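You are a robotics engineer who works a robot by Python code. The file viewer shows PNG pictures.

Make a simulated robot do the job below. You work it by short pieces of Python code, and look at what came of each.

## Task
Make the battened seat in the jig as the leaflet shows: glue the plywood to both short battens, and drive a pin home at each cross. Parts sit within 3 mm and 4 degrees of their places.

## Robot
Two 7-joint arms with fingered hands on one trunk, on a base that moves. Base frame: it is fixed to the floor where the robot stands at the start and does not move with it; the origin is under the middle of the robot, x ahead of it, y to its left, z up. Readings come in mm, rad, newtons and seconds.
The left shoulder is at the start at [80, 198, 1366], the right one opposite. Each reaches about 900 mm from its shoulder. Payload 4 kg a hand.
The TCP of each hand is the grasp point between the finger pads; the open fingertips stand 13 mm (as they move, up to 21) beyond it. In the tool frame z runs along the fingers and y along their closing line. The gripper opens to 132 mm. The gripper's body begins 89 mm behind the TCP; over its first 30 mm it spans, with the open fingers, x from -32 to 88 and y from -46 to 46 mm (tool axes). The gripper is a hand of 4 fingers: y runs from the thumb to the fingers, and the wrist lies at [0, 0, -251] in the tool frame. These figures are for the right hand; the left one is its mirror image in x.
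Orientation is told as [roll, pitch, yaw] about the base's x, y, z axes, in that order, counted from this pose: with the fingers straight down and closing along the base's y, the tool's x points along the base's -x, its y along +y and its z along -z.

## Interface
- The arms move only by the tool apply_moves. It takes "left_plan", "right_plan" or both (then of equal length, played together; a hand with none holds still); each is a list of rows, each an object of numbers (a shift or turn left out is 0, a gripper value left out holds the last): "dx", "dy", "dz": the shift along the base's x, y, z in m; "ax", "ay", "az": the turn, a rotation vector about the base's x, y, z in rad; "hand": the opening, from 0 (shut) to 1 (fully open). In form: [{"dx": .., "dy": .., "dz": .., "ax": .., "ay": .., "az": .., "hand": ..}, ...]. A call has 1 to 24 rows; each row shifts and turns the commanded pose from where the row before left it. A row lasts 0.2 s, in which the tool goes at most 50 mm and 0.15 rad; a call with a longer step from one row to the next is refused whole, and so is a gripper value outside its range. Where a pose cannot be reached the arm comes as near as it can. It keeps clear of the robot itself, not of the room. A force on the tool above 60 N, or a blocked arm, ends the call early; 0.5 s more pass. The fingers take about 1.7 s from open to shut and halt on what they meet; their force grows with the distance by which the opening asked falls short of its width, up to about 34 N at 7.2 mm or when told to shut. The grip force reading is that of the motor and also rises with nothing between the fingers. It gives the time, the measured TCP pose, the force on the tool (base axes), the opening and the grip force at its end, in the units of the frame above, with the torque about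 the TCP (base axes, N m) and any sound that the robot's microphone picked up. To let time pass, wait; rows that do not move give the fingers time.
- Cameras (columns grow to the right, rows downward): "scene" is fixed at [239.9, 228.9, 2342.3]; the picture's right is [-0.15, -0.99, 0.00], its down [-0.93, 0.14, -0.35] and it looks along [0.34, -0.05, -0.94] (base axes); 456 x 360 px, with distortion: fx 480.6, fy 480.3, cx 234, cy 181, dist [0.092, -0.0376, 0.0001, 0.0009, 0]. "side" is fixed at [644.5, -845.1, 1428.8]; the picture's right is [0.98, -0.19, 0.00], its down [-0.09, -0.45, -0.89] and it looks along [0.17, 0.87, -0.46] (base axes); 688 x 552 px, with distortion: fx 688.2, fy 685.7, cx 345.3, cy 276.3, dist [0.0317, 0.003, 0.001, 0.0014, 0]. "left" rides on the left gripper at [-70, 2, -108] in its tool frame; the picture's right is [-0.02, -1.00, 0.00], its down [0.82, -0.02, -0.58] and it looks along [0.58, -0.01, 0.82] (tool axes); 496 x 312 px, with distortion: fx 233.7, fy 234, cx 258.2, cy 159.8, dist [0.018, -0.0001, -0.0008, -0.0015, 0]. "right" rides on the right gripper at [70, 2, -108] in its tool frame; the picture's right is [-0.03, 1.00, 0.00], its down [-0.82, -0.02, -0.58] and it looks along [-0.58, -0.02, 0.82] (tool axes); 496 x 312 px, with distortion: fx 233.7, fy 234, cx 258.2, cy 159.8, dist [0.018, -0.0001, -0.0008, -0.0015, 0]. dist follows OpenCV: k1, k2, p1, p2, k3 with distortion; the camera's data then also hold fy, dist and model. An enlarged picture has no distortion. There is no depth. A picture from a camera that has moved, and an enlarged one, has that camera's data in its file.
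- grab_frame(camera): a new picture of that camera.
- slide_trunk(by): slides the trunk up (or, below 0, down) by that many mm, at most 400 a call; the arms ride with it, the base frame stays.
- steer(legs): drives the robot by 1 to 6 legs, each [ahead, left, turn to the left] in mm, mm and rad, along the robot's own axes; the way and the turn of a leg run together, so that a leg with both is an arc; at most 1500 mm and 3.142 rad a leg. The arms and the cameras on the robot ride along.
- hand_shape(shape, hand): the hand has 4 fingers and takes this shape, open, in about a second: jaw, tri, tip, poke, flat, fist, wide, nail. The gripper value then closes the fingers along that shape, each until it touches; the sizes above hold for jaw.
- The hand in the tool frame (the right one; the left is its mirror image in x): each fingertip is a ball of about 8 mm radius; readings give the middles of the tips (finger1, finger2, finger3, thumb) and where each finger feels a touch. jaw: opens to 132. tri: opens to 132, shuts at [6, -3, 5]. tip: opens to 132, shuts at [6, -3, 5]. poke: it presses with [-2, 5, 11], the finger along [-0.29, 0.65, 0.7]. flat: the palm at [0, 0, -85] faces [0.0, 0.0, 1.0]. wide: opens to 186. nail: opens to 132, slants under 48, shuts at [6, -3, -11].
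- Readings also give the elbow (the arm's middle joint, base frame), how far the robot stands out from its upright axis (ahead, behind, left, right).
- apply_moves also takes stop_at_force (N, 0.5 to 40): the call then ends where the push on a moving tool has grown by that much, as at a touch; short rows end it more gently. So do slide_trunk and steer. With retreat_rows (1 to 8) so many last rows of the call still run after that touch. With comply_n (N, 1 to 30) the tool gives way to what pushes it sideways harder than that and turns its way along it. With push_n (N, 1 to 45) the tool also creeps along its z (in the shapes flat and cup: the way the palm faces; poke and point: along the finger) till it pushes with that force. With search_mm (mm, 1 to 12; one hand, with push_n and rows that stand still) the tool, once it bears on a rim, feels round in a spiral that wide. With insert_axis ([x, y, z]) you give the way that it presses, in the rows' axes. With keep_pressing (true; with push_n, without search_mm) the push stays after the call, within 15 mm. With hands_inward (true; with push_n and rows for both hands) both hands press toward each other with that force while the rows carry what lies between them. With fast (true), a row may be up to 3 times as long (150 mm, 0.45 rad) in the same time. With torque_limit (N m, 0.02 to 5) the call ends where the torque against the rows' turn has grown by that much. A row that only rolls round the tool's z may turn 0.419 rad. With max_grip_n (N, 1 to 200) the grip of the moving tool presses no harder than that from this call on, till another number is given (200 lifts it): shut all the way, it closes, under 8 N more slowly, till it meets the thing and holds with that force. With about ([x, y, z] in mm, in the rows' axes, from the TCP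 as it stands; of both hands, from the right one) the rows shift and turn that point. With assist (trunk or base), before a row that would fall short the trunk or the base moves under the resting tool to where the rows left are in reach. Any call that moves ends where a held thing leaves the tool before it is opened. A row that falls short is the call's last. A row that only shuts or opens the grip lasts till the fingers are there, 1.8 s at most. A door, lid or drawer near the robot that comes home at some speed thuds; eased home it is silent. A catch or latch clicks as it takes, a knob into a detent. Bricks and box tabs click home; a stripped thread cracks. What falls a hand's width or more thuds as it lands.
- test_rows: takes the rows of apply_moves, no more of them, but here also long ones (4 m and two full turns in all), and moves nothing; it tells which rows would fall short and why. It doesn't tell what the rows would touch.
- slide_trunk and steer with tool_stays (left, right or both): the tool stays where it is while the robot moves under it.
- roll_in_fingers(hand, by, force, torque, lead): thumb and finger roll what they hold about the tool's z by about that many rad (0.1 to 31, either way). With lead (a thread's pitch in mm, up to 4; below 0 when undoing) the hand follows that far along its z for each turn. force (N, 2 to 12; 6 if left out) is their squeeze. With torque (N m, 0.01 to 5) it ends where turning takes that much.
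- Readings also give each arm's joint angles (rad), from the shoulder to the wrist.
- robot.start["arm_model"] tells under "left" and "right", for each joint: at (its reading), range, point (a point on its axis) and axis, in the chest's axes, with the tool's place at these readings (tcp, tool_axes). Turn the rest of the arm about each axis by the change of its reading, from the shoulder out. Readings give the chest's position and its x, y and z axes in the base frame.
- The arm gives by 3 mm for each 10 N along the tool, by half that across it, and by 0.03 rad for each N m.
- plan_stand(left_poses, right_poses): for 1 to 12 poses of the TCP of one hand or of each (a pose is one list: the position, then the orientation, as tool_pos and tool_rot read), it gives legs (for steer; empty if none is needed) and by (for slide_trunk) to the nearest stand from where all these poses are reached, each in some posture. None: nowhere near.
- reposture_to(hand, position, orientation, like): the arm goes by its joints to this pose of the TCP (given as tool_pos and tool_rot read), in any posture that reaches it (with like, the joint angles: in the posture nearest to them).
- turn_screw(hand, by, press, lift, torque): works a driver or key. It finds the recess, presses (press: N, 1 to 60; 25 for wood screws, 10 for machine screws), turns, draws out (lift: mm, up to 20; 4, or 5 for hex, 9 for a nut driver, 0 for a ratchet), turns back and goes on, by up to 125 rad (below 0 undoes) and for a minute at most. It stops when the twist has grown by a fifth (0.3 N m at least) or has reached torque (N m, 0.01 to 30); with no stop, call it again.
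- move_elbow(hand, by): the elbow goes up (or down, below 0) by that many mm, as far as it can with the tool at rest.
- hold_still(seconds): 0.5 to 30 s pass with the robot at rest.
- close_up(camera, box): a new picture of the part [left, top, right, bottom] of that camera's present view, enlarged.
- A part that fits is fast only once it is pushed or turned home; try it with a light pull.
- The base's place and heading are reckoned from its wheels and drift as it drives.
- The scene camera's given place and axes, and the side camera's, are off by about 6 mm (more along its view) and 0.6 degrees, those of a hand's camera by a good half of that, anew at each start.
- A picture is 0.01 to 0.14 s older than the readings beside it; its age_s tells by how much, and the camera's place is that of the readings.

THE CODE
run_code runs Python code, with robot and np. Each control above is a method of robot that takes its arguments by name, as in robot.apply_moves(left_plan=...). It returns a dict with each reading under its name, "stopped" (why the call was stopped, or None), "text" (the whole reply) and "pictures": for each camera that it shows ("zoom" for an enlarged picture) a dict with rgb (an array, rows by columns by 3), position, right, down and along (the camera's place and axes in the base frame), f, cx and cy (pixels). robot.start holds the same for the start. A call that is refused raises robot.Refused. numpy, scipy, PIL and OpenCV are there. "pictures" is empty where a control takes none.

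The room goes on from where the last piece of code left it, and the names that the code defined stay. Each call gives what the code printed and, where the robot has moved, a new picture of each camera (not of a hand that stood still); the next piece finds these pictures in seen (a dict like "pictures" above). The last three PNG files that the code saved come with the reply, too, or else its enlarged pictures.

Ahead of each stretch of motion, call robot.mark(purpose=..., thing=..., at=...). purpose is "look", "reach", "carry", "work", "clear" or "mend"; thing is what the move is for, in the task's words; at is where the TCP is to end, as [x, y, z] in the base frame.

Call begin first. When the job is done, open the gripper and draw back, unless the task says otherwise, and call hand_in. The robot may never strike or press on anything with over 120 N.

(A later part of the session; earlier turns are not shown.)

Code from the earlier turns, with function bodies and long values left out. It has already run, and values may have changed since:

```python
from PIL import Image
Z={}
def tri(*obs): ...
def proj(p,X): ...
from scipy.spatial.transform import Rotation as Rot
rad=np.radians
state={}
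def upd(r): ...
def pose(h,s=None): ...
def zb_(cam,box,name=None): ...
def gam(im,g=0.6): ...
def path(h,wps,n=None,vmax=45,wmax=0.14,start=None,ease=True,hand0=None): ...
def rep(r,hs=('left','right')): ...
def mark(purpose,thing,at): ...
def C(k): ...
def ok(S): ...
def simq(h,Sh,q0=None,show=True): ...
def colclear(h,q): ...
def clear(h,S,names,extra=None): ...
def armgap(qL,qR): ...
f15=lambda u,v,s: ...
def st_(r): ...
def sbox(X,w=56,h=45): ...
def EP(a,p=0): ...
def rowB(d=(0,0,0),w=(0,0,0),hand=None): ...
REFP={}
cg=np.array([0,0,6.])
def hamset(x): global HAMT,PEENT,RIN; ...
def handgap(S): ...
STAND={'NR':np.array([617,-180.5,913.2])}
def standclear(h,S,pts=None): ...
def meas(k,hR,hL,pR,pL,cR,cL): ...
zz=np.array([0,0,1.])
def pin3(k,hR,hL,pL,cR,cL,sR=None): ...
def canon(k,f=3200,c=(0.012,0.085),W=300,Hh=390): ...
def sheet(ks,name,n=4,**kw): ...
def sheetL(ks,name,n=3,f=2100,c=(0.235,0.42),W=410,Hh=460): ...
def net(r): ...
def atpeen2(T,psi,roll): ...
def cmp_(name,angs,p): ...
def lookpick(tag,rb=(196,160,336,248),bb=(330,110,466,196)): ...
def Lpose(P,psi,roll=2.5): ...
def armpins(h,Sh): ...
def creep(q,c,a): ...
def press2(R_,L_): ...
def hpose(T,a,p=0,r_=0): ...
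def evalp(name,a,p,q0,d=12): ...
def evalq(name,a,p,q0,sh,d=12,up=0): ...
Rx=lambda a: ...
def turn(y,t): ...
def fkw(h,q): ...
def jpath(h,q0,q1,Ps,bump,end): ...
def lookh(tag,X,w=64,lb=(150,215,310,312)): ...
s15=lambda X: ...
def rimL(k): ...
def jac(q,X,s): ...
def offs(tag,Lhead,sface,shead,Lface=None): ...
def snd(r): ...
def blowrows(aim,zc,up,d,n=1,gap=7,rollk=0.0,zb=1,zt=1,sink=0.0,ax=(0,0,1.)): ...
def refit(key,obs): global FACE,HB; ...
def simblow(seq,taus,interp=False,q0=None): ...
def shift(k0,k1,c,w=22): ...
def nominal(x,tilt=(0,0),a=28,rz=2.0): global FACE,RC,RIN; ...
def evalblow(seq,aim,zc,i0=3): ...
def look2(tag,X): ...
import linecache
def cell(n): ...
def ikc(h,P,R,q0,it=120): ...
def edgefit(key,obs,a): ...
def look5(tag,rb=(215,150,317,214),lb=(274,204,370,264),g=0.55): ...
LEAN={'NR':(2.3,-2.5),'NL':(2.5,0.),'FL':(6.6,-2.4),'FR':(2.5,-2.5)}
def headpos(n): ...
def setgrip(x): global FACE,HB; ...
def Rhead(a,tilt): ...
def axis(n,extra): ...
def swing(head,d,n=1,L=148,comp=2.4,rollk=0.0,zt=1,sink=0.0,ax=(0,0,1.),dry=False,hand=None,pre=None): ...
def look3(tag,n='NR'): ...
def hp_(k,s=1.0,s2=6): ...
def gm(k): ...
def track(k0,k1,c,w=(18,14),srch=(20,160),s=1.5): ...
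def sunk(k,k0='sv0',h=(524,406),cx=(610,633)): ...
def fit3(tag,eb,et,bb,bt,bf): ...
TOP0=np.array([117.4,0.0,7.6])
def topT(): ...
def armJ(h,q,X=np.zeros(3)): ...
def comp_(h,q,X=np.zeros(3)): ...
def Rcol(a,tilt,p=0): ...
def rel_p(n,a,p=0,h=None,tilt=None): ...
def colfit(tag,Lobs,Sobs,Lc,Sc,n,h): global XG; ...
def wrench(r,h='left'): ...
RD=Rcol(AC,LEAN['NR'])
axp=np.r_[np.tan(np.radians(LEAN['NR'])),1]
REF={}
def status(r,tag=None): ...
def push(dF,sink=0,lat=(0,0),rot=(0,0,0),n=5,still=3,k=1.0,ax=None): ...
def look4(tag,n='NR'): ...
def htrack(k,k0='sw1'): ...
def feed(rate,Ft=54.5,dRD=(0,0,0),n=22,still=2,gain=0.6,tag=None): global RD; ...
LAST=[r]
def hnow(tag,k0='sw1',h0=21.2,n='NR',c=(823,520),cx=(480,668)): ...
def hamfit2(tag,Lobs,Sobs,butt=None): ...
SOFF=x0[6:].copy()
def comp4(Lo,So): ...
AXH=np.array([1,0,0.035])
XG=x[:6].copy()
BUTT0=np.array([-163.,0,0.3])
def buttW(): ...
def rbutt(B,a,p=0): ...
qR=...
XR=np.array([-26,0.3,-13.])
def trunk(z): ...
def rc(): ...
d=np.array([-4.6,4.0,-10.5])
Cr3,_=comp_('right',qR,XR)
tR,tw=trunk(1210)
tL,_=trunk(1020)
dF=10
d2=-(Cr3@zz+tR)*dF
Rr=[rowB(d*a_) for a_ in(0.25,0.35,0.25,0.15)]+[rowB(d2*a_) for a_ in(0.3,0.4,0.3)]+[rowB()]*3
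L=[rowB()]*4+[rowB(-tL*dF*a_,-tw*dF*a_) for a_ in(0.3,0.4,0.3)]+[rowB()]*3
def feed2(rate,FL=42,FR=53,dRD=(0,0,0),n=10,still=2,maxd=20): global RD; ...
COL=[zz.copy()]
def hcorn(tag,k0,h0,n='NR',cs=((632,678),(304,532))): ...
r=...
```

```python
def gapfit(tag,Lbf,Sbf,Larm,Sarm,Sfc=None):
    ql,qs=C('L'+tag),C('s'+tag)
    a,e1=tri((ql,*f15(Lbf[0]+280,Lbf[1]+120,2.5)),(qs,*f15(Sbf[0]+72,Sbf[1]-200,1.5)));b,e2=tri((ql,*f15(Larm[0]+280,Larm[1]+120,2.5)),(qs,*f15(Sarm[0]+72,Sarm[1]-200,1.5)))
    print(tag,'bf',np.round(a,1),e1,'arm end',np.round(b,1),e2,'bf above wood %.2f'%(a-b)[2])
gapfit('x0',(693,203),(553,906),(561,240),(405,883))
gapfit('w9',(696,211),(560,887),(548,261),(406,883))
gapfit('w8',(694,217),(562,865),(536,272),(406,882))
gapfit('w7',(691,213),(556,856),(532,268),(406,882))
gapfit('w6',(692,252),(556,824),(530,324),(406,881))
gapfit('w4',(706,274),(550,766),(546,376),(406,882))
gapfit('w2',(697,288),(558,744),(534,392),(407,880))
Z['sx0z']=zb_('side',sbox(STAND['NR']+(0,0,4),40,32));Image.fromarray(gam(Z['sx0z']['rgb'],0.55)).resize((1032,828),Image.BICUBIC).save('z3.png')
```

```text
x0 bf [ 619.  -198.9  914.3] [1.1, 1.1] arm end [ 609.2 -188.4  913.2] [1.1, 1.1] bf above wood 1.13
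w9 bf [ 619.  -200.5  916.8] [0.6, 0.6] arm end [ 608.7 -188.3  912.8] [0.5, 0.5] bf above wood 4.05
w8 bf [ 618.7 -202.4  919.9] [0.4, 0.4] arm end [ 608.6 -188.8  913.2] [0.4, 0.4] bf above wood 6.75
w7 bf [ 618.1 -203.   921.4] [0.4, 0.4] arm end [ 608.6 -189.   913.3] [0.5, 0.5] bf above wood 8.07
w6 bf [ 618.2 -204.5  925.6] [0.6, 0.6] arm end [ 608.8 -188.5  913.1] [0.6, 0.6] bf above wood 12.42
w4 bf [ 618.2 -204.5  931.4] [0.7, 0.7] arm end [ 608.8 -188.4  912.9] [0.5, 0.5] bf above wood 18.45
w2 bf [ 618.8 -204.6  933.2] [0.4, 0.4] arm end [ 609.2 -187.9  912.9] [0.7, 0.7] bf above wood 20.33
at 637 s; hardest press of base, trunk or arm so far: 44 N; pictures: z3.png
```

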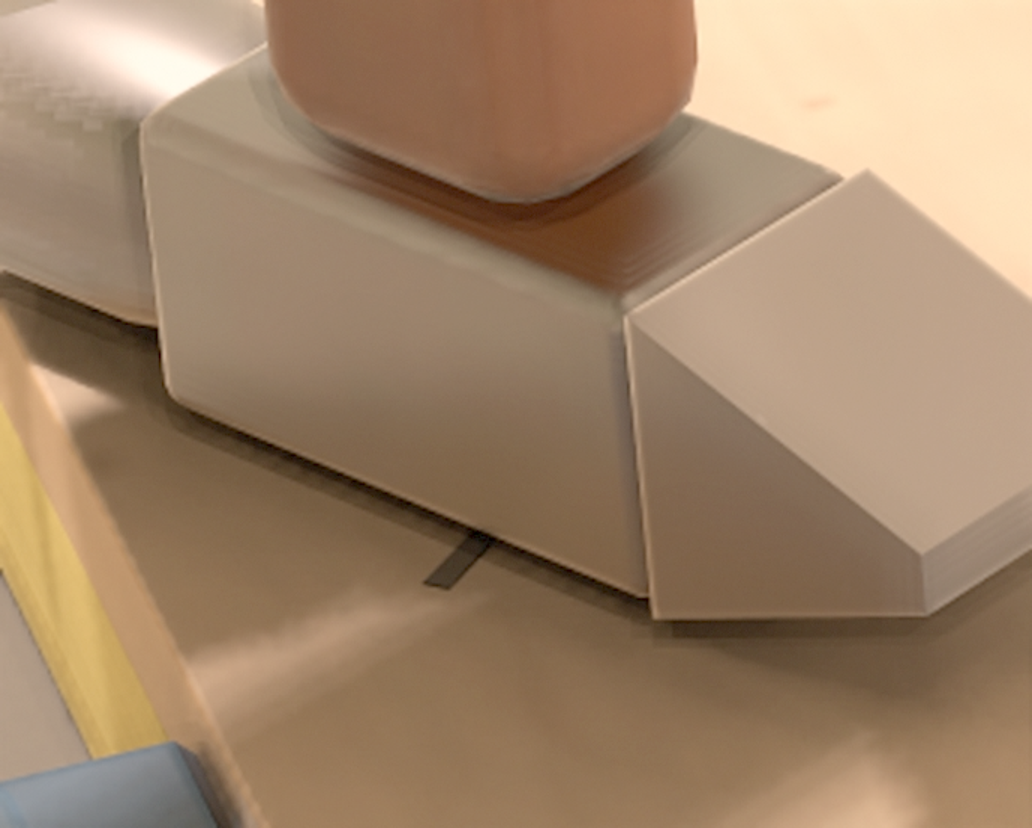

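```python
def unload(upL=22,upR=34,n=7):
    r=LAST[0];F,_=wrench(r);F2,_=wrench(r,'right');dL=-(F[2]+2.65);dR=-F2[2]
    Cm,Cw=comp_('left',np.array(state['left_joint angles']));C2,_=comp_('right',np.array(state['right_joint angles']),XR);tR,tw=trunk(1210);tL,_=trunk(1020)
    l1=-Cm@zz*dL-tL*(dL+dR);w1=-Cw@zz*dL-tw*(dL+dR);r1=-C2@zz*dR-tR*(dL+dR)
    p1=np.sin(np.pi*(np.arange(n)+0.5)/(n+2.5));p1/=p1.sum()
    L=[rowB(l1*a,w1*a) for a in p1]+[rowB(zz*upL*a) for a in(0.15,0.35,0.35,0.15)];R_=[rowB(r1*a) for a in p1]+[rowB(zz*upR*a) for a in(0.25,0.33,0.3,0.12)]
    r=upd(robot.apply_moves(left_plan=L,right_plan=R_));LAST[0]=r;rep(r);return r
mark('clear','near right pin driven home: lift the hammer',pose('left')[0]+(0,0,22))
r=unload()
look4('x1');Z['sx1z']=zb_('side',sbox(STAND['NR'],24,19));Image.fromarray(gam(Z['sx1z']['rgb'],0.6)).resize((1032,828),Image.BICUBIC).save('z3.png')
```

```text
t 640.5 stopped None
left [ 610.44 -180.39 1040.7 ] rpy [ 49.73 -87.78 -20.43] F [ 0.1  -0.02 -2.7 ] T [-0.01, 0.02, 0.01] gap 20.6 grip 34.0 q [-1.0, -0.244, 1.047, 0.726, -0.974, -1.829, -2.553]
right [ 629.06 -178.41 1253.7 ] rpy [   0.4    73.8  -179.77] F [0.19 0.78 1.1 ] T [0.02, -0.01, -0.03] gap 0.3 grip 5.8 q [-0.688, -0.833, 1.681, 1.426, 2.023, 1.391, -1.415]
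  > left_touch: [[-19.3, 12.7, 4.1], [18.1, 11.2, 4.0], [18.9, -13.0, 4.0], [-19.0, -11.1, 3.9]]
  > left joints allow a turn about the tool's z of: [0.524, -5.76]
  > right joints allow a turn about the tool's z of: [4.363, -1.571]
  > hardest press of base, trunk or arm so far: 44 N
  > stops so far: 3
at 640 s; hardest press of base, trunk or arm so far: 44 N; pictures: scene, right, left, side, z2.png, z3.png
```

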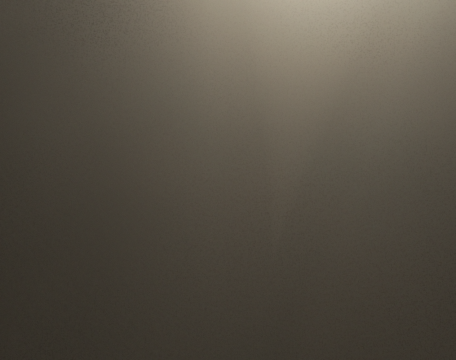

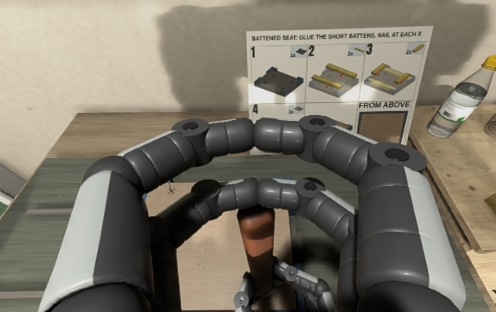

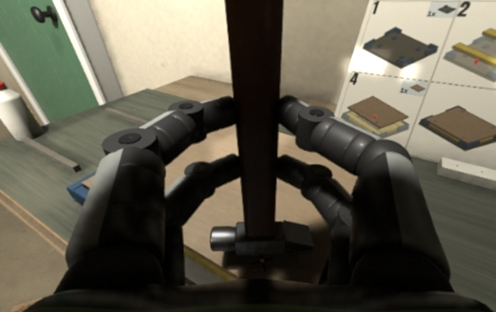

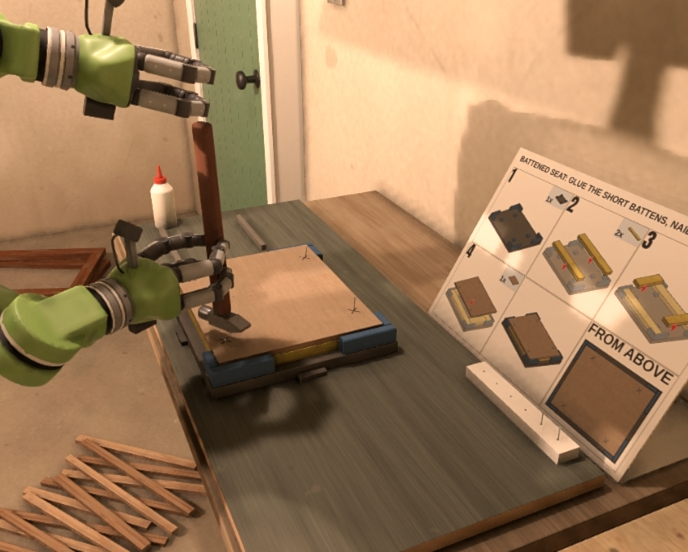

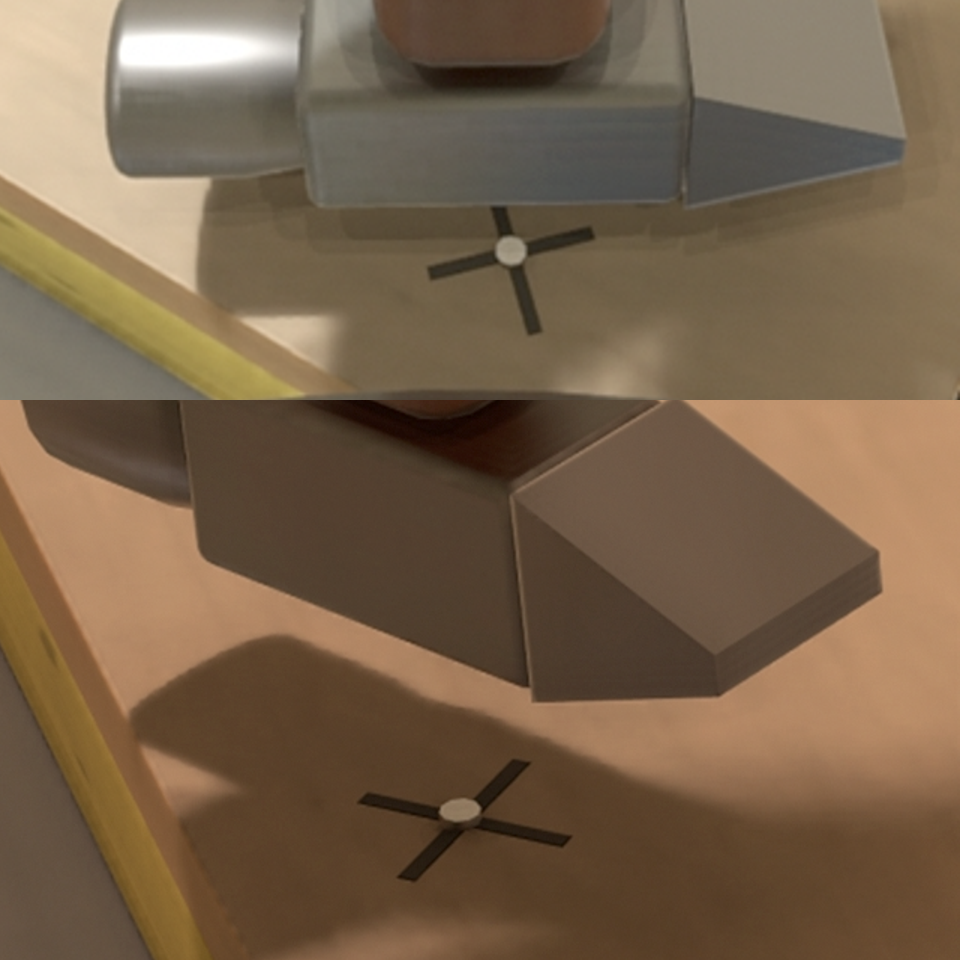

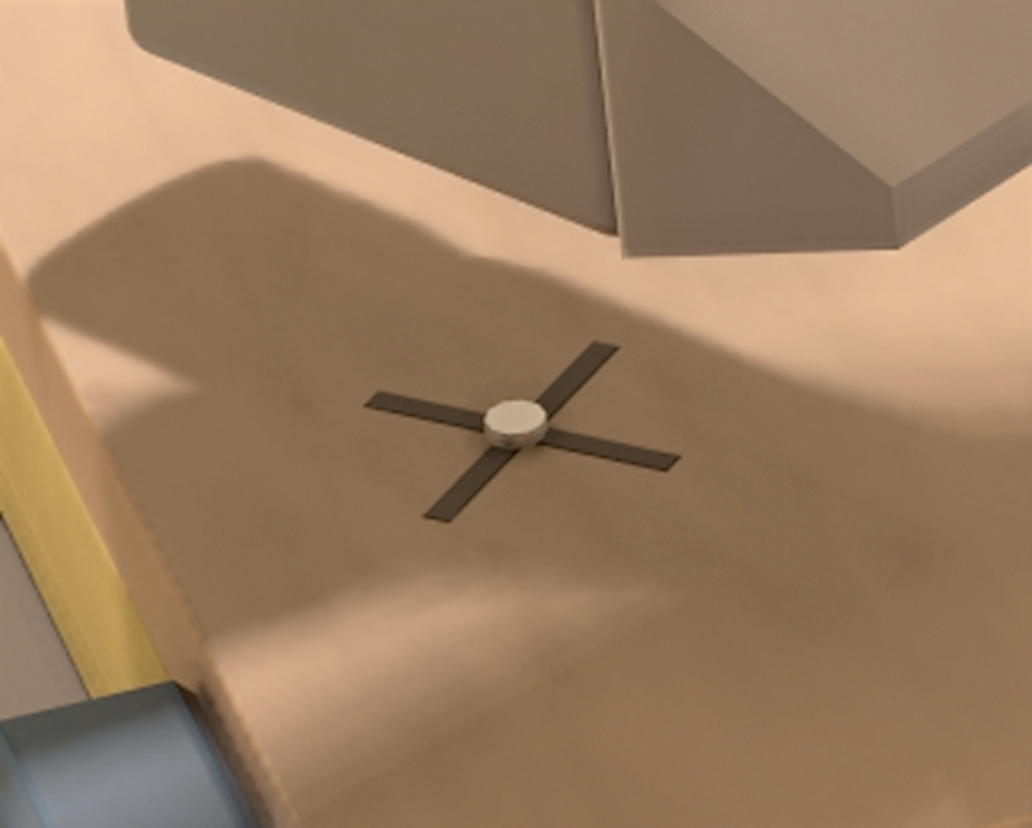

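```python
import inspect
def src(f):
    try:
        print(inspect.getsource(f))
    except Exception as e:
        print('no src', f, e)
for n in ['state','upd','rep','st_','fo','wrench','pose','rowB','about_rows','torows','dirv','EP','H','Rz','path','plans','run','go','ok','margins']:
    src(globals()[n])
```

```text
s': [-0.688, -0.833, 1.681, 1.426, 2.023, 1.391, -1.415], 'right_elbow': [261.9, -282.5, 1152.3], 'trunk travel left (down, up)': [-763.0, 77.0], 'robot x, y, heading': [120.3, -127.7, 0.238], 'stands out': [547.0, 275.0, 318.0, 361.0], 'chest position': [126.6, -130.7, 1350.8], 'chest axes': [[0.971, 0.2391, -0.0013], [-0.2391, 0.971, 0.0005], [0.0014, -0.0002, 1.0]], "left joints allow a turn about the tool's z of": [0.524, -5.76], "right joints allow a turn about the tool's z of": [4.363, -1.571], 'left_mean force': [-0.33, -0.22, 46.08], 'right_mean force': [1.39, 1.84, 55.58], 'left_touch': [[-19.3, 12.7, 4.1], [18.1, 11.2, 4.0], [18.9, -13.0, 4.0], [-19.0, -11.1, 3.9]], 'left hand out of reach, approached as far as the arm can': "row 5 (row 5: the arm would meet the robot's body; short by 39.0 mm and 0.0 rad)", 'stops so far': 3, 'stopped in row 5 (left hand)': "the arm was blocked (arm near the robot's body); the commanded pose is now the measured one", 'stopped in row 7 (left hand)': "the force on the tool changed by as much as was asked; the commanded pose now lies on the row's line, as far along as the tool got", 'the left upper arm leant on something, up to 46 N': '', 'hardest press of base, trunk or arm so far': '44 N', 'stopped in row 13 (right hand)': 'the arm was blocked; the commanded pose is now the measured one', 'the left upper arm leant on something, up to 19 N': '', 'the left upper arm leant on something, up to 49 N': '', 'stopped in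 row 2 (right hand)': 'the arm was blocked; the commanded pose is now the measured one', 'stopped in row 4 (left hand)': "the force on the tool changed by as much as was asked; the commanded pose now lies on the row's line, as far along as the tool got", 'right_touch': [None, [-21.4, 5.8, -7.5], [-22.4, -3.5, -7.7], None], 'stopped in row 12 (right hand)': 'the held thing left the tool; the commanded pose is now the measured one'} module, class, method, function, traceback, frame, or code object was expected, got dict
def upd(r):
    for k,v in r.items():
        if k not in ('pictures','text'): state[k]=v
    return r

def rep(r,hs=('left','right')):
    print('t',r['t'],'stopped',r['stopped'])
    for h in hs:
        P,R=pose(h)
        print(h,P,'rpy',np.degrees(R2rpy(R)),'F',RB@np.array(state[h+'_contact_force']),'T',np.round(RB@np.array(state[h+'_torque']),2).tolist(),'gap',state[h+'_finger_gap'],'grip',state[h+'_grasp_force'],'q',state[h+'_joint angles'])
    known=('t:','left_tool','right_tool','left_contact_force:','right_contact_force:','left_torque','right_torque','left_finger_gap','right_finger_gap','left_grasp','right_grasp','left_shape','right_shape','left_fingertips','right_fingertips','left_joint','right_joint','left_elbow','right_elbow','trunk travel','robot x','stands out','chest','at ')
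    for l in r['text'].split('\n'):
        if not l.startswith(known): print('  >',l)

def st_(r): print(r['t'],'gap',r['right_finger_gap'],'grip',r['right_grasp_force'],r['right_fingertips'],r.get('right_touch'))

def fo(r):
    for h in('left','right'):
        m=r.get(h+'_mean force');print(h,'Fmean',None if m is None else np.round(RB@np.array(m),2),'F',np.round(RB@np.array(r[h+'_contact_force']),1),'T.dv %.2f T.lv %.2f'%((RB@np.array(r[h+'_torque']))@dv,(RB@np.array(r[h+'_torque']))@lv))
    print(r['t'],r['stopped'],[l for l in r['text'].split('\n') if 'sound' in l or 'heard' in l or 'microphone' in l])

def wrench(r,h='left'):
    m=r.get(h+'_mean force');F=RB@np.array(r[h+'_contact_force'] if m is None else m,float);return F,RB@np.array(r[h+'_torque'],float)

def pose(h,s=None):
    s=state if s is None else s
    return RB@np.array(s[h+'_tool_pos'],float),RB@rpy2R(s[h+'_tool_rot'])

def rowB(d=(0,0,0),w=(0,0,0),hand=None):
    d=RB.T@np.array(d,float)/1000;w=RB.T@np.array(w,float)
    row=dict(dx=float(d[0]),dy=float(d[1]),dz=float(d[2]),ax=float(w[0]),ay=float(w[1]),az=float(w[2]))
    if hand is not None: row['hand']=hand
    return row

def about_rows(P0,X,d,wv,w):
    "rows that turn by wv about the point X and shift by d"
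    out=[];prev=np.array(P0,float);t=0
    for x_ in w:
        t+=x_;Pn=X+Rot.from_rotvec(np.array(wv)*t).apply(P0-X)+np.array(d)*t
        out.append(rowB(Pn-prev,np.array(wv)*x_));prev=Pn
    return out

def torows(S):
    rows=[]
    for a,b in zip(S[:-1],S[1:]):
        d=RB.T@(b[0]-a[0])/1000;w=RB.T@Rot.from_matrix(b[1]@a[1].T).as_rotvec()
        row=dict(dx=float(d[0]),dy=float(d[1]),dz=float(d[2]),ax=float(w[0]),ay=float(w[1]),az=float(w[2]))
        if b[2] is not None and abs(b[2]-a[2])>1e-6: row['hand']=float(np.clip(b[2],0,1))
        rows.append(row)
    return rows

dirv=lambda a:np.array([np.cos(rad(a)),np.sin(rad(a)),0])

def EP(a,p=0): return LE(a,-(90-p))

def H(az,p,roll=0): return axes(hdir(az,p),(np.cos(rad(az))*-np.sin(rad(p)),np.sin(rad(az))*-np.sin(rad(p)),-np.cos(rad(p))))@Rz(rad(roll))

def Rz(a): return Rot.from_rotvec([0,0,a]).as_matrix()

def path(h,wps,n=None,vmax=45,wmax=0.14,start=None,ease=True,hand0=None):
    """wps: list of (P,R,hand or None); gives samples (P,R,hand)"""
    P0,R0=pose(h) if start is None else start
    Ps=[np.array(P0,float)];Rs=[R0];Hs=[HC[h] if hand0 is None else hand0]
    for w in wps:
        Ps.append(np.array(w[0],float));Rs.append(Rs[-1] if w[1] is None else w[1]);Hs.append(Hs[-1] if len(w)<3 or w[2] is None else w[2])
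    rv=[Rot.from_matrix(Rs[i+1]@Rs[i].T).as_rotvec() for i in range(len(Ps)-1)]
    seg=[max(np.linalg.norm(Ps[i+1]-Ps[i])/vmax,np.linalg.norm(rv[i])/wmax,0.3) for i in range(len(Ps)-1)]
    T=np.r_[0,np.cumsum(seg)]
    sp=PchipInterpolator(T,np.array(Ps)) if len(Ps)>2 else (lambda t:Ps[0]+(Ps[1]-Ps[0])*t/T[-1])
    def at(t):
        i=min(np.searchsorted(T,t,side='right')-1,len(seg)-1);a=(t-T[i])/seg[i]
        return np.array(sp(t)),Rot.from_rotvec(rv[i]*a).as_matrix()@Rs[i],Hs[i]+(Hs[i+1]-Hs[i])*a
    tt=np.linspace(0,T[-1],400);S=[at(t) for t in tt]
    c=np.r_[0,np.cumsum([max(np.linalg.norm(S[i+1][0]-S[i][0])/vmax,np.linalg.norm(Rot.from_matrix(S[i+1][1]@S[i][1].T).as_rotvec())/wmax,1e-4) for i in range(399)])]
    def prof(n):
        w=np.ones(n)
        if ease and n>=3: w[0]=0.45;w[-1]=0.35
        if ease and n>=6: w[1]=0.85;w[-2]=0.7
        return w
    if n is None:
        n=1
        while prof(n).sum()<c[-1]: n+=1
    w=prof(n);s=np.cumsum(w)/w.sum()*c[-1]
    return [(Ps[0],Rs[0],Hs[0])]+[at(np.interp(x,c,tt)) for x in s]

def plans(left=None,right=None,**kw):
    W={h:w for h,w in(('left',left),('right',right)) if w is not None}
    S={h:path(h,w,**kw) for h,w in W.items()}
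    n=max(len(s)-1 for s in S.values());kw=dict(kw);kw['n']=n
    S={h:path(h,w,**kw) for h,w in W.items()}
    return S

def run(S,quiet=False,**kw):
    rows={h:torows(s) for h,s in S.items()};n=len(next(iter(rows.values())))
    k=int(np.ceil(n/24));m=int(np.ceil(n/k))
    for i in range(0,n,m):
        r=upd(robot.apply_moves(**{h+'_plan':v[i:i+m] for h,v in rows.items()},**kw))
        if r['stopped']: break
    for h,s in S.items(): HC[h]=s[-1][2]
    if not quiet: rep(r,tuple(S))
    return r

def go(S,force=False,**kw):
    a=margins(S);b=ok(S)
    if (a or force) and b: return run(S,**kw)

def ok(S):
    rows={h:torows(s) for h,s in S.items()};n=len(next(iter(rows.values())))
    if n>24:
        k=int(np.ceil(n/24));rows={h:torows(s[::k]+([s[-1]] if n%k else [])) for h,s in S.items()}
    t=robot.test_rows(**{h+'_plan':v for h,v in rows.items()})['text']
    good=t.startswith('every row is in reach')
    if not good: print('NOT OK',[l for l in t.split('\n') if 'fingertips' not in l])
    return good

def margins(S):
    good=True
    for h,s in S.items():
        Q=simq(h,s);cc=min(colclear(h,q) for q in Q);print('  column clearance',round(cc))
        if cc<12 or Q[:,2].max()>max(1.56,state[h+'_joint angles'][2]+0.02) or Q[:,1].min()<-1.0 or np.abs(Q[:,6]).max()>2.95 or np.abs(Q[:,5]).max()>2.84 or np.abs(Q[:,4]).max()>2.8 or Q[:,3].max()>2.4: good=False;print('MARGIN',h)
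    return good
at 640 s; hardest press of base, trunk or arm so far: 44 N; pictures: none, as the robot has not moved
```

```python
ks=sorted(int(k[4:]) for k in linecache.cache if k.startswith('code') and k[4:].isdigit())
print(REFP,TOP0,BUTT0,cg,topT(),SOFF)
a=robot.grab_frame(camera='side')['pictures']['side']['rgb'];Image.fromarray(gam(a,0.85)).resize((1376,1104),Image.BICUBIC).save('z1.png')
a=robot.grab_frame(camera='left')['pictures']['left']['rgb'];Image.fromarray(gam(a,0.85)).resize((1240,780),Image.BICUBIC).save('z2.png')
a=robot.grab_frame(camera='right')['pictures']['right']['rgb'];Image.fromarray(gam(a,0.85)).resize((1240,780),Image.BICUBIC).save('z3.png')
```

```text
{'eb': array([104.5 , -42.77,  16.94]), 'bb': array([ 95.85, -20.73,  16.8 ]), 'bt': array([ 96.64, -20.2 ,  -2.66]), 'et': array([105.28, -42.3 ,  -2.49]), 'bf': array([117.34, -20.5 ,  -1.67])} [117.4   0.    7.6] [-163.     0.     0.3] [0. 0. 6.] [105.12  -4.29   8.02] [-0.67  0.12 -1.08]
at 640 s; hardest press of base, trunk or arm so far: 44 N; pictures: z1.png, z2.png, z3.png
```

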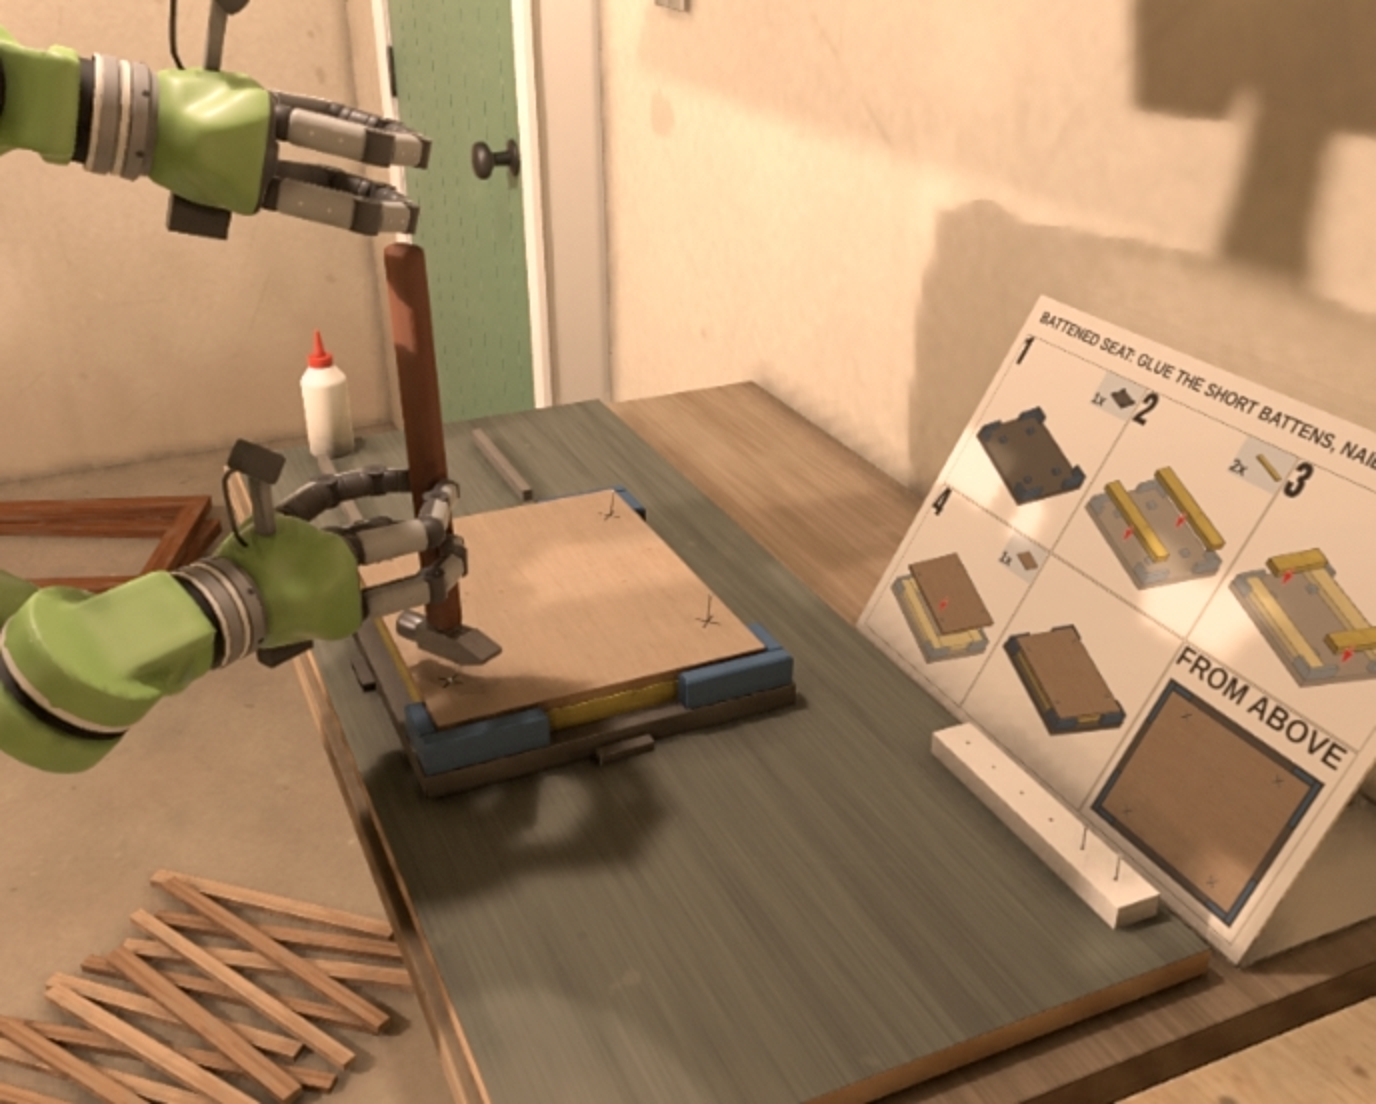

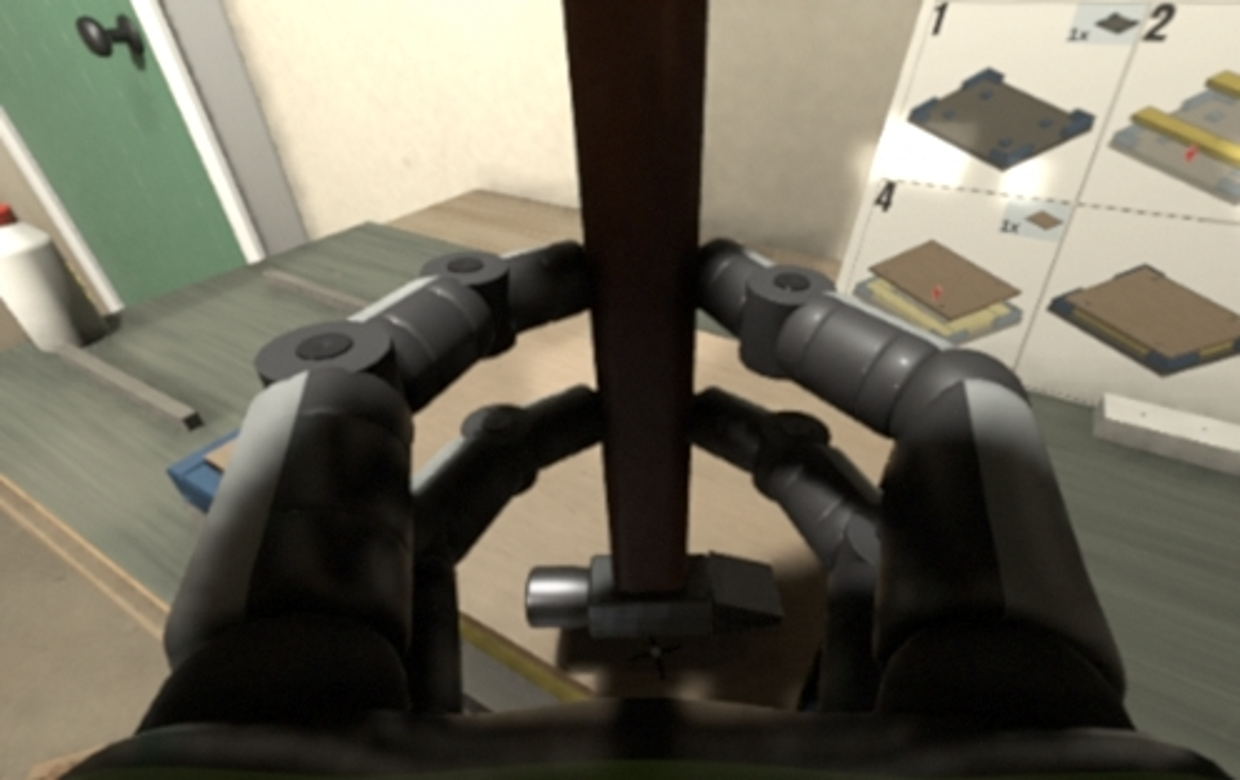

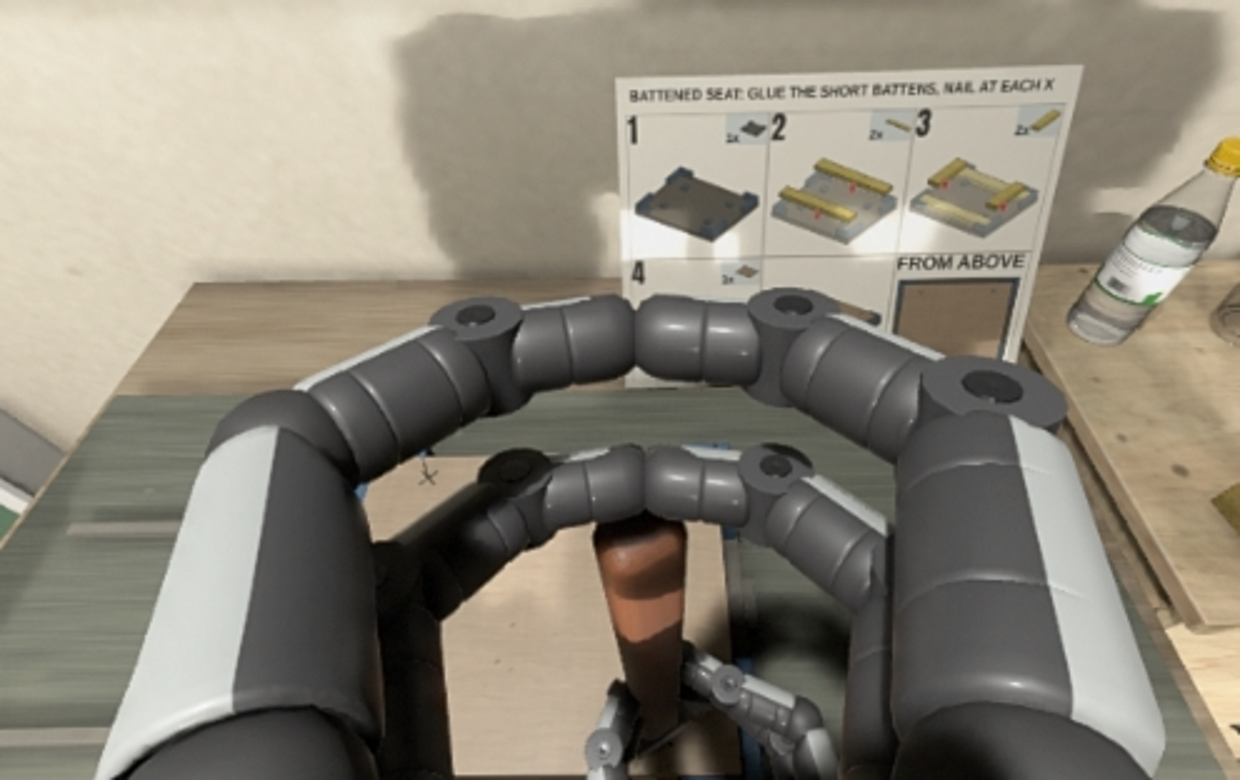

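```python
P,R=pose('left');lookh('y0',P+R@topT()+(0,0,5),lb=(160,195,340,304))
ql,qs=C('Ly0'),C('sy0')
def pred(tag,x=None):
    x=XG if x is None else x;ql,qs=C('L'+tag),C('s'+tag);P,R=ql['toolf']
    for k in REFP:
        X=P+R@(cg+x[3:6]+Rot.from_rotvec(x[:3]).as_matrix()@(REFP[k]-cg));print(k,np.round((proj(ql,X)+0.5)*2.5),np.round((proj(qs,X+SOFF)+0.5)*1.5))
pred('y0')
```

```text
eb [1028.  231.] [969. 453.]
bb [854. 192.] [760. 291.]
bt [871. 334.] [598. 392.]
et [1059.  372.] [809. 558.]
bf [863. 435.] [626. 605.]
at 640 s; hardest press of base, trunk or arm so far: 44 N; pictures: z2.png, z3.png
```

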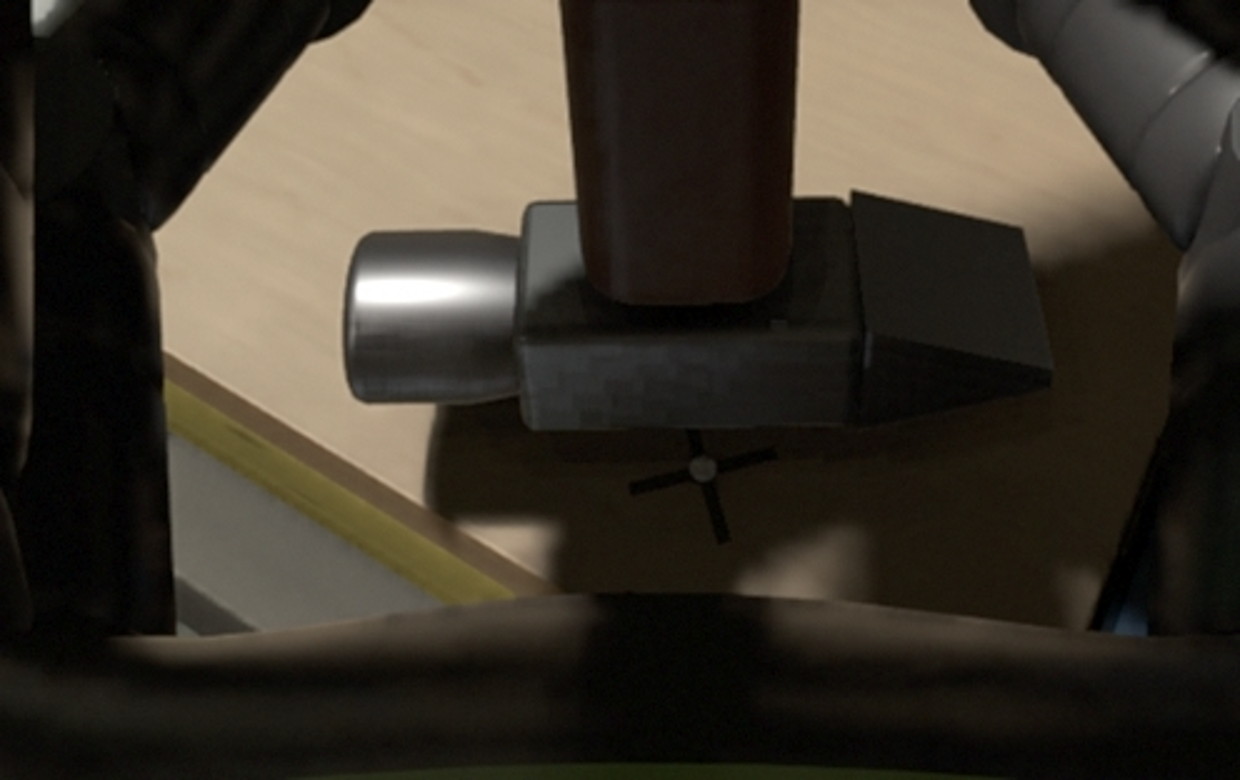

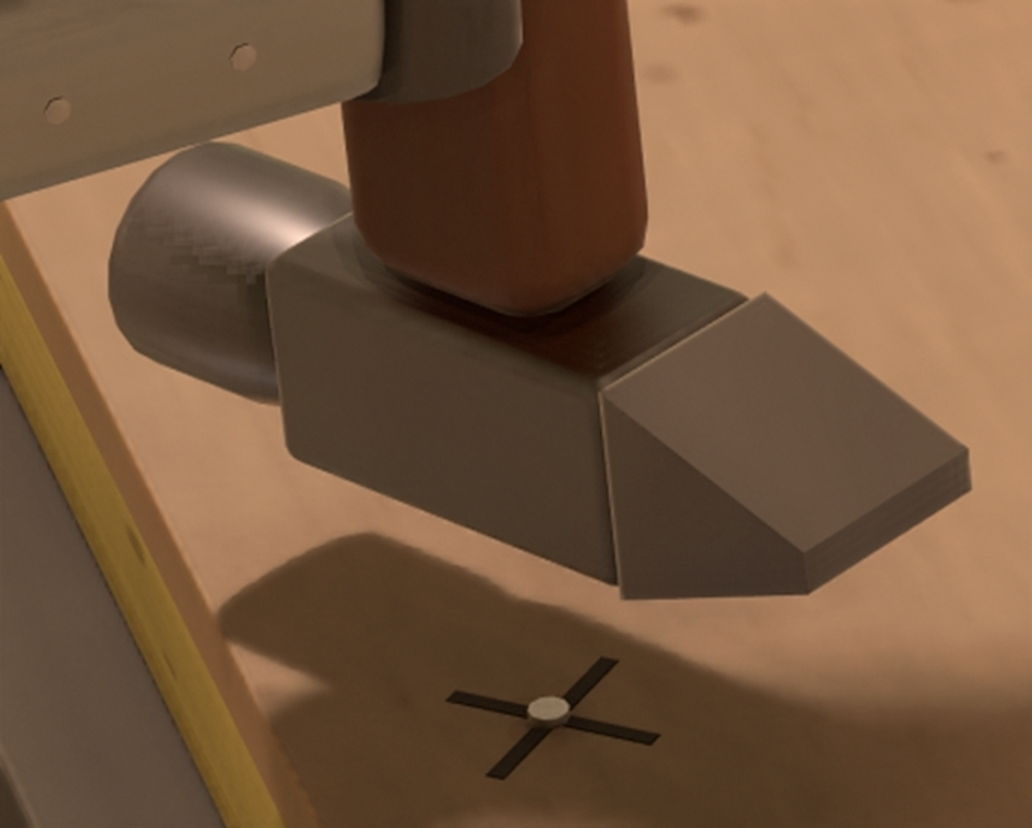

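```python
x=hamfit2('y0',dict(eb=(1022,229),bb=(852,191),bt=(866,333),et=(1051,372),bf=(860,427)),dict(eb=(968,447),bb=(765,292),bt=(604,391),et=(805,552),bf=(622,598)))
XG=x[:6].copy();setgrip(XG);print(topT(),RIN)
NRp=STAND['NR'].copy()
qL=np.array(state['left_joint angles']);qR=np.array(state['right_joint angles'])
print('butt',buttW(),'rc',rc())
def colpose(n,a,h,tilt=None):
    "hand pose with the true handle along the lean and the head's top at height h over the cross, on the pin's line"
    tl=LEAN[n] if tilt is None else tilt;R=Rcol(a,tl,2.0);T=STAND[n]+h*np.r_[np.tan(np.radians(LEAN[n])),1];return T-R@topT(),R
R=Rcol(32,(0,0),2.0);print('handle',-(R@RIN)@AXH/np.linalg.norm(AXH))
for n in('NL',):
  for a in(20,30,38,45,52):
    P,R=colpose(n,a,23.4);q,e=ikc('left',P,R,qL);Cm,Cw=comp_('left',q);P2,R2=colpose(n,a,1,(0,0));q2,e2=ikc('left',P2,R2,q)
    print(n,a,np.round(q,2).tolist(),np.round(q2,2).tolist(),'e %.3f %.3f'%(e,e2),'col',round(colclear('left',q)),round(colclear('left',q2)),'creep',np.round(Cm@zz,2))
    B=P+R@(cg+XG[3:]+RIN@(BUTT0-cg));B2=P2+R2@(cg+XG[3:]+RIN@(BUTT0-cg))
    for ar,p_ in((0,16),(10,16),(10,20),(20,16),(20,22)):
        Pb,Rb=rbutt(B,ar,p_);qr,er=ikc('right',Pb,Rb,qR);C2,_=comp_('right',qr,XR);Pb2,Rb2=rbutt(B2,ar,p_);qr2,er2=ikc('right',Pb2,Rb2,qr)
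        print('     R',ar,p_,np.round(qr,2).tolist(),'e %.3f %.3f'%(er,er2),'col',round(colclear('right',qr)),round(colclear('right',qr2)),'gap',round(armgap(q,qr)),round(armgap(q2,qr2)),'creep',np.round(C2@zz,2))
```

```text
rot [-1.5 -0.5 -1.9] t [-11.6   0.    0.6] side off [-0.7  0.8 -0.8] res 2.27 column tilt [0.6 0.7] top [ 616.5 -178.2  934.8]
[105.72  -3.92   9.27] [[ 1.    0.03 -0.01]
 [-0.03  1.    0.03]
 [ 0.01 -0.03  1.  ]]
butt [ 613.75 -178.29 1215.19] rc [ 609.32 -178.7  1232.36]
handle [-0. -0.  1.]
NL 20 [-0.45, -1.07, 1.35, 1.23, -1.27, -0.9, -2.95] [-0.46, -1.0, 1.23, 1.21, -1.39, -0.91, -2.8] e 0.000 0.000 col 72 75 creep [ 0.16 -0.06  0.58]
     R 0 16 [-1.0, -0.06, 1.46, 0.69, 1.69, 1.49, -1.12] e 0.000 0.000 col 120 115 gap 75 89 creep [ 0.05 -0.02  0.63]
     R 10 16 [-0.95, -0.21, 1.52, 0.81, 1.93, 1.31, -1.22] e 0.000 0.000 col 114 109 gap 86 98 creep [ 0.04 -0.02  0.68]
     R 10 20 [-0.94, -0.16, 1.53, 0.79, 1.97, 1.4, -1.3] e 0.000 0.000 col 119 112 gap 92 106 creep [ 0.05 -0.02  0.67]
     R 20 16 [-0.87, -0.33, 1.57, 0.92, 2.22, 1.17, -1.37] e 0.000 0.000 col 110 106 gap 98 109 creep [ 0.04 -0.01  0.73]
     R 20 22 [-0.86, -0.25, 1.58, 0.87, 2.25, 1.32, -1.49] e 0.000 0.000 col 116 110 gap 108 122 creep [ 0.05 -0.02  0.7 ]
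NL 30 [-0.55, -0.91, 1.32, 1.13, -1.15, -1.24, -2.86] [-0.57, -0.87, 1.24, 1.1, -1.23, -1.25, -2.73] e 0.000 0.000 col 82 84 creep [ 0.13 -0.05  0.54]
     R 0 16 [-1.01, -0.06, 1.46, 0.69, 1.69, 1.49, -1.12] e 0.000 0.000 col 120 115 gap 66 77 creep [ 0.05 -0.02  0.63]
     R 10 16 [-0.95, -0.21, 1.52, 0.81, 1.93, 1.31, -1.22] e 0.000 0.000 col 114 109 gap 72 86 creep [ 0.04 -0.02  0.68]
     R 10 20 [-0.94, -0.16, 1.53, 0.79, 1.97, 1.4, -1.3] e 0.000 0.000 col 119 112 gap 79 93 creep [ 0.05 -0.02  0.67]
     R 20 16 [-0.87, -0.33, 1.57, 0.92, 2.22, 1.17, -1.37] e 0.000 0.000 col 110 106 gap 83 95 creep [ 0.04 -0.01  0.73]
     R 20 22 [-0.86, -0.25, 1.58, 0.87, 2.25, 1.32, -1.49] e 0.000 0.000 col 116 110 gap 91 104 creep [ 0.05 -0.02  0.7 ]
NL 38 [-0.61, -0.76, 1.29, 1.04, -1.06, -1.48, -2.79] [-0.62, -0.73, 1.21, 1.0, -1.12, -1.49, -2.66] e 0.000 0.000 col 89 90 creep [ 0.1  -0.04  0.51]
     R 0 16 [-1.01, -0.06, 1.46, 0.68, 1.69, 1.49, -1.12] e 0.000 0.000 col 120 115 gap 60 68 creep [ 0.05 -0.02  0.63]
     R 10 16 [-0.95, -0.21, 1.52, 0.81, 1.93, 1.32, -1.22] e 0.000 0.000 col 114 109 gap 67 76 creep [ 0.04 -0.02  0.68]
     R 10 20 [-0.94, -0.16, 1.53, 0.79, 1.97, 1.4, -1.3] e 0.000 0.000 col 119 112 gap 75 83 creep [ 0.05 -0.02  0.67]
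     R 20 16 [-0.87, -0.33, 1.57, 0.92, 2.22, 1.17, -1.37] e 0.000 0.000 col 110 106 gap 75 88 creep [ 0.04 -0.01  0.73]
     R 20 22 [-0.86, -0.25, 1.58, 0.87, 2.25, 1.32, -1.49] e 0.000 0.000 col 116 110 gap 83 97 creep [ 0.05 -0.02  0.7 ]
NL 45 [-0.63, -0.62, 1.24, 0.96, -0.99, -1.67, -2.71] [-0.64, -0.59, 1.17, 0.92, -1.03, -1.68, -2.6] e 0.000 0.000 col 95 97 creep [ 0.08 -0.04  0.48]
     R 0 16 [-1.01, -0.06, 1.46, 0.68, 1.68, 1.49, -1.12] e 0.000 0.000 col 120 115 gap 57 65 creep [ 0.05 -0.02  0.63]
     R 10 16 [-0.95, -0.21, 1.52, 0.81, 1.93, 1.32, -1.22] e 0.000 0.000 col 114 109 gap 61 70 creep [ 0.04 -0.02  0.68]
     R 10 20 [-0.94, -0.16, 1.53, 0.79, 1.97, 1.4, -1.3] e 0.000 0.000 col 119 112 gap 69 77 creep [ 0.05 -0.02  0.67]
     R 20 16 [-0.87, -0.33, 1.57, 0.92, 2.22, 1.17, -1.37] e 0.000 0.000 col 110 106 gap 70 80 creep [ 0.04 -0.01  0.73]
     R 20 22 [-0.86, -0.25, 1.58, 0.87, 2.25, 1.32, -1.49] e 0.000 0.000 col 116 110 gap 80 88 creep [ 0.05 -0.02  0.7 ]
NL 52 [-0.64, -0.47, 1.18, 0.87, -0.91, -1.85, -2.63] [-0.65, -0.45, 1.11, 0.84, -0.94, -1.86, -2.51] e 0.000 0.000 col 106 107 creep [ 0.07 -0.03  0.46]
     R 0 16 [-1.01, -0.06, 1.46, 0.68, 1.68, 1.49, -1.12] e 0.000 0.000 col 120 115 gap 54 56 creep [ 0.05 -0.02  0.63]
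     R 10 16 [-0.95, -0.21, 1.52, 0.81, 1.93, 1.32, -1.22] e 0.000 0.000 col 114 109 gap 61 64 creep [ 0.04 -0.02  0.68]
     R 10 20 [-0.94, -0.16, 1.53, 0.79, 1.96, 1.4, -1.3] e 0.000 0.000 col 119 112 gap 68 71 creep [ 0.05 -0.02  0.67]
     R 20 16 [-0.87, -0.33, 1.57, 0.92, 2.21, 1.17, -1.37] e 0.000 0.000 col 110 106 gap 66 75 creep [ 0.04 -0.01  0.73]
     R 20 22 [-0.86, -0.25, 1.58, 0.87, 2.24, 1.32, -1.49] e 0.000 0.000 col 116 110 gap 75 83 creep [ 0.05 -0.02  0.7 ]
at 640 s; hardest press of base, trunk or arm so far: 44 N; pictures: none, as the robot has not moved
```

```python
for kl,kr in(('Lw8','Rb2'),('Lw9','Rb3')):
    P,R=C(kl)['toolf'];Pr,Rr=C(kr)['toolf'];print(kl,'butt',np.round(P+R@(cg+XG[3:]+RIN@(BUTT0-cg)),1),'top',np.round(P+R@topT(),1),'rc',np.round(Pr+Rr@XR,1),np.round(Pr+Rr@np.array([-18,0,-11]),1))
STAND.pop('NR',None);DONE={'NR':NRp}
def buttof(P,R): return P+R@(cg+XG[3:]+RIN@(BUTT0-cg))
def rpose(B,a,p): 
    R=EP(a,p);return np.array(B,float)-R@XR,R
AL,AR,PR_=42,10,20
Pl,Rl=colpose('NL',AL,23.4+19);B=buttof(Pl,Rl);Pr,Rr_=rpose(B+(0,0,15),AR,PR_)
P0,R0=pose('left');Pr0,Rr0=pose('right')
mid=lambda A,B_,s,up:A+(B_-A)*s+(0,0,up)
def rmid(R0,R1,s): return Rot.from_rotvec(Rot.from_matrix(R1@R0.T).as_rotvec()*s).as_matrix()@R0
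SL=path('left',[(mid(P0,Pl,0.5,12),rmid(R0,Rl,0.5)),(Pl,Rl)],n=9,hand0=0.0)
SR=[]
for i,(P_,R_,g) in enumerate(SL):
    s=np.linalg.norm((P_-P0)[:2])/np.linalg.norm((Pl-P0)[:2]);Rs=rmid(Rr0,Rr_,s);off=(rc()-buttW())*(1-s)+np.array([0,0,15.])*s
    SR.append((buttof(P_,R_)+off-Rs@XR,Rs,0.0))
S={'left':SL,'right':SR};QL=simq('left',SL);QR=simq('right',SR)
print('col',[round(colclear('left',q)) for q in QL],[round(colclear('right',q)) for q in QR]);print('arms',[round(armgap(a,b)) for a,b in zip(QL,QR)],'hands',handgap(S));print('pins',standclear('left',SL),clear('left',SL,['top','bottle'],HAMT),ok(S))
```

```text
Lw8 butt [ 616.9 -179.  1200.5] top [ 617.  -178.6  920. ] rc [ 614.3 -175.2 1199.2] [ 618.4 -174.9 1206.4]
Lw9 butt [ 618.3 -178.3 1197.4] top [ 616.9 -176.8  916.9] rc [ 616.  -175.5 1196.2] [ 619.9 -175.2 1203.4]
left end [-0.62, -0.7, 1.28, 1.04, -1.01, -1.59, -2.8] min [-1.0, -0.7, 1.05, 0.72, -1.01, -1.82, -2.8] max [-0.62, -0.24, 1.28, 1.04, -0.97, -1.59, -2.55] err 0.001
right end [-0.93, -0.06, 1.5, 0.8, 1.97, 1.47, -1.39] min [-0.93, -0.81, 1.5, 0.8, 1.96, 1.4, -1.47] max [-0.69, -0.06, 1.66, 1.44, 2.02, 1.5, -1.39] err 0.001
col [110, 109, 106, 104, 102, 100, 98, 95, 93, 91] [93, 94, 97, 100, 104, 108, 113, 119, 115, 113]
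arms [68, 67, 65, 65, 64, 65, 66, 68, 69, 70] hands [7 7 7 7 6 6 6 6 5 5]
pins [157 146 125 101  77  54  33  21  16  15] {'top': array([19, 24, 31, 38, 41, 42, 42, 41, 40, 40]), 'bottle': array([484, 473, 452, 426, 400, 373, 347, 320, 302, 293])} True
at 640 s; hardest press of base, trunk or arm so far: 44 N; pictures: scene, side
```

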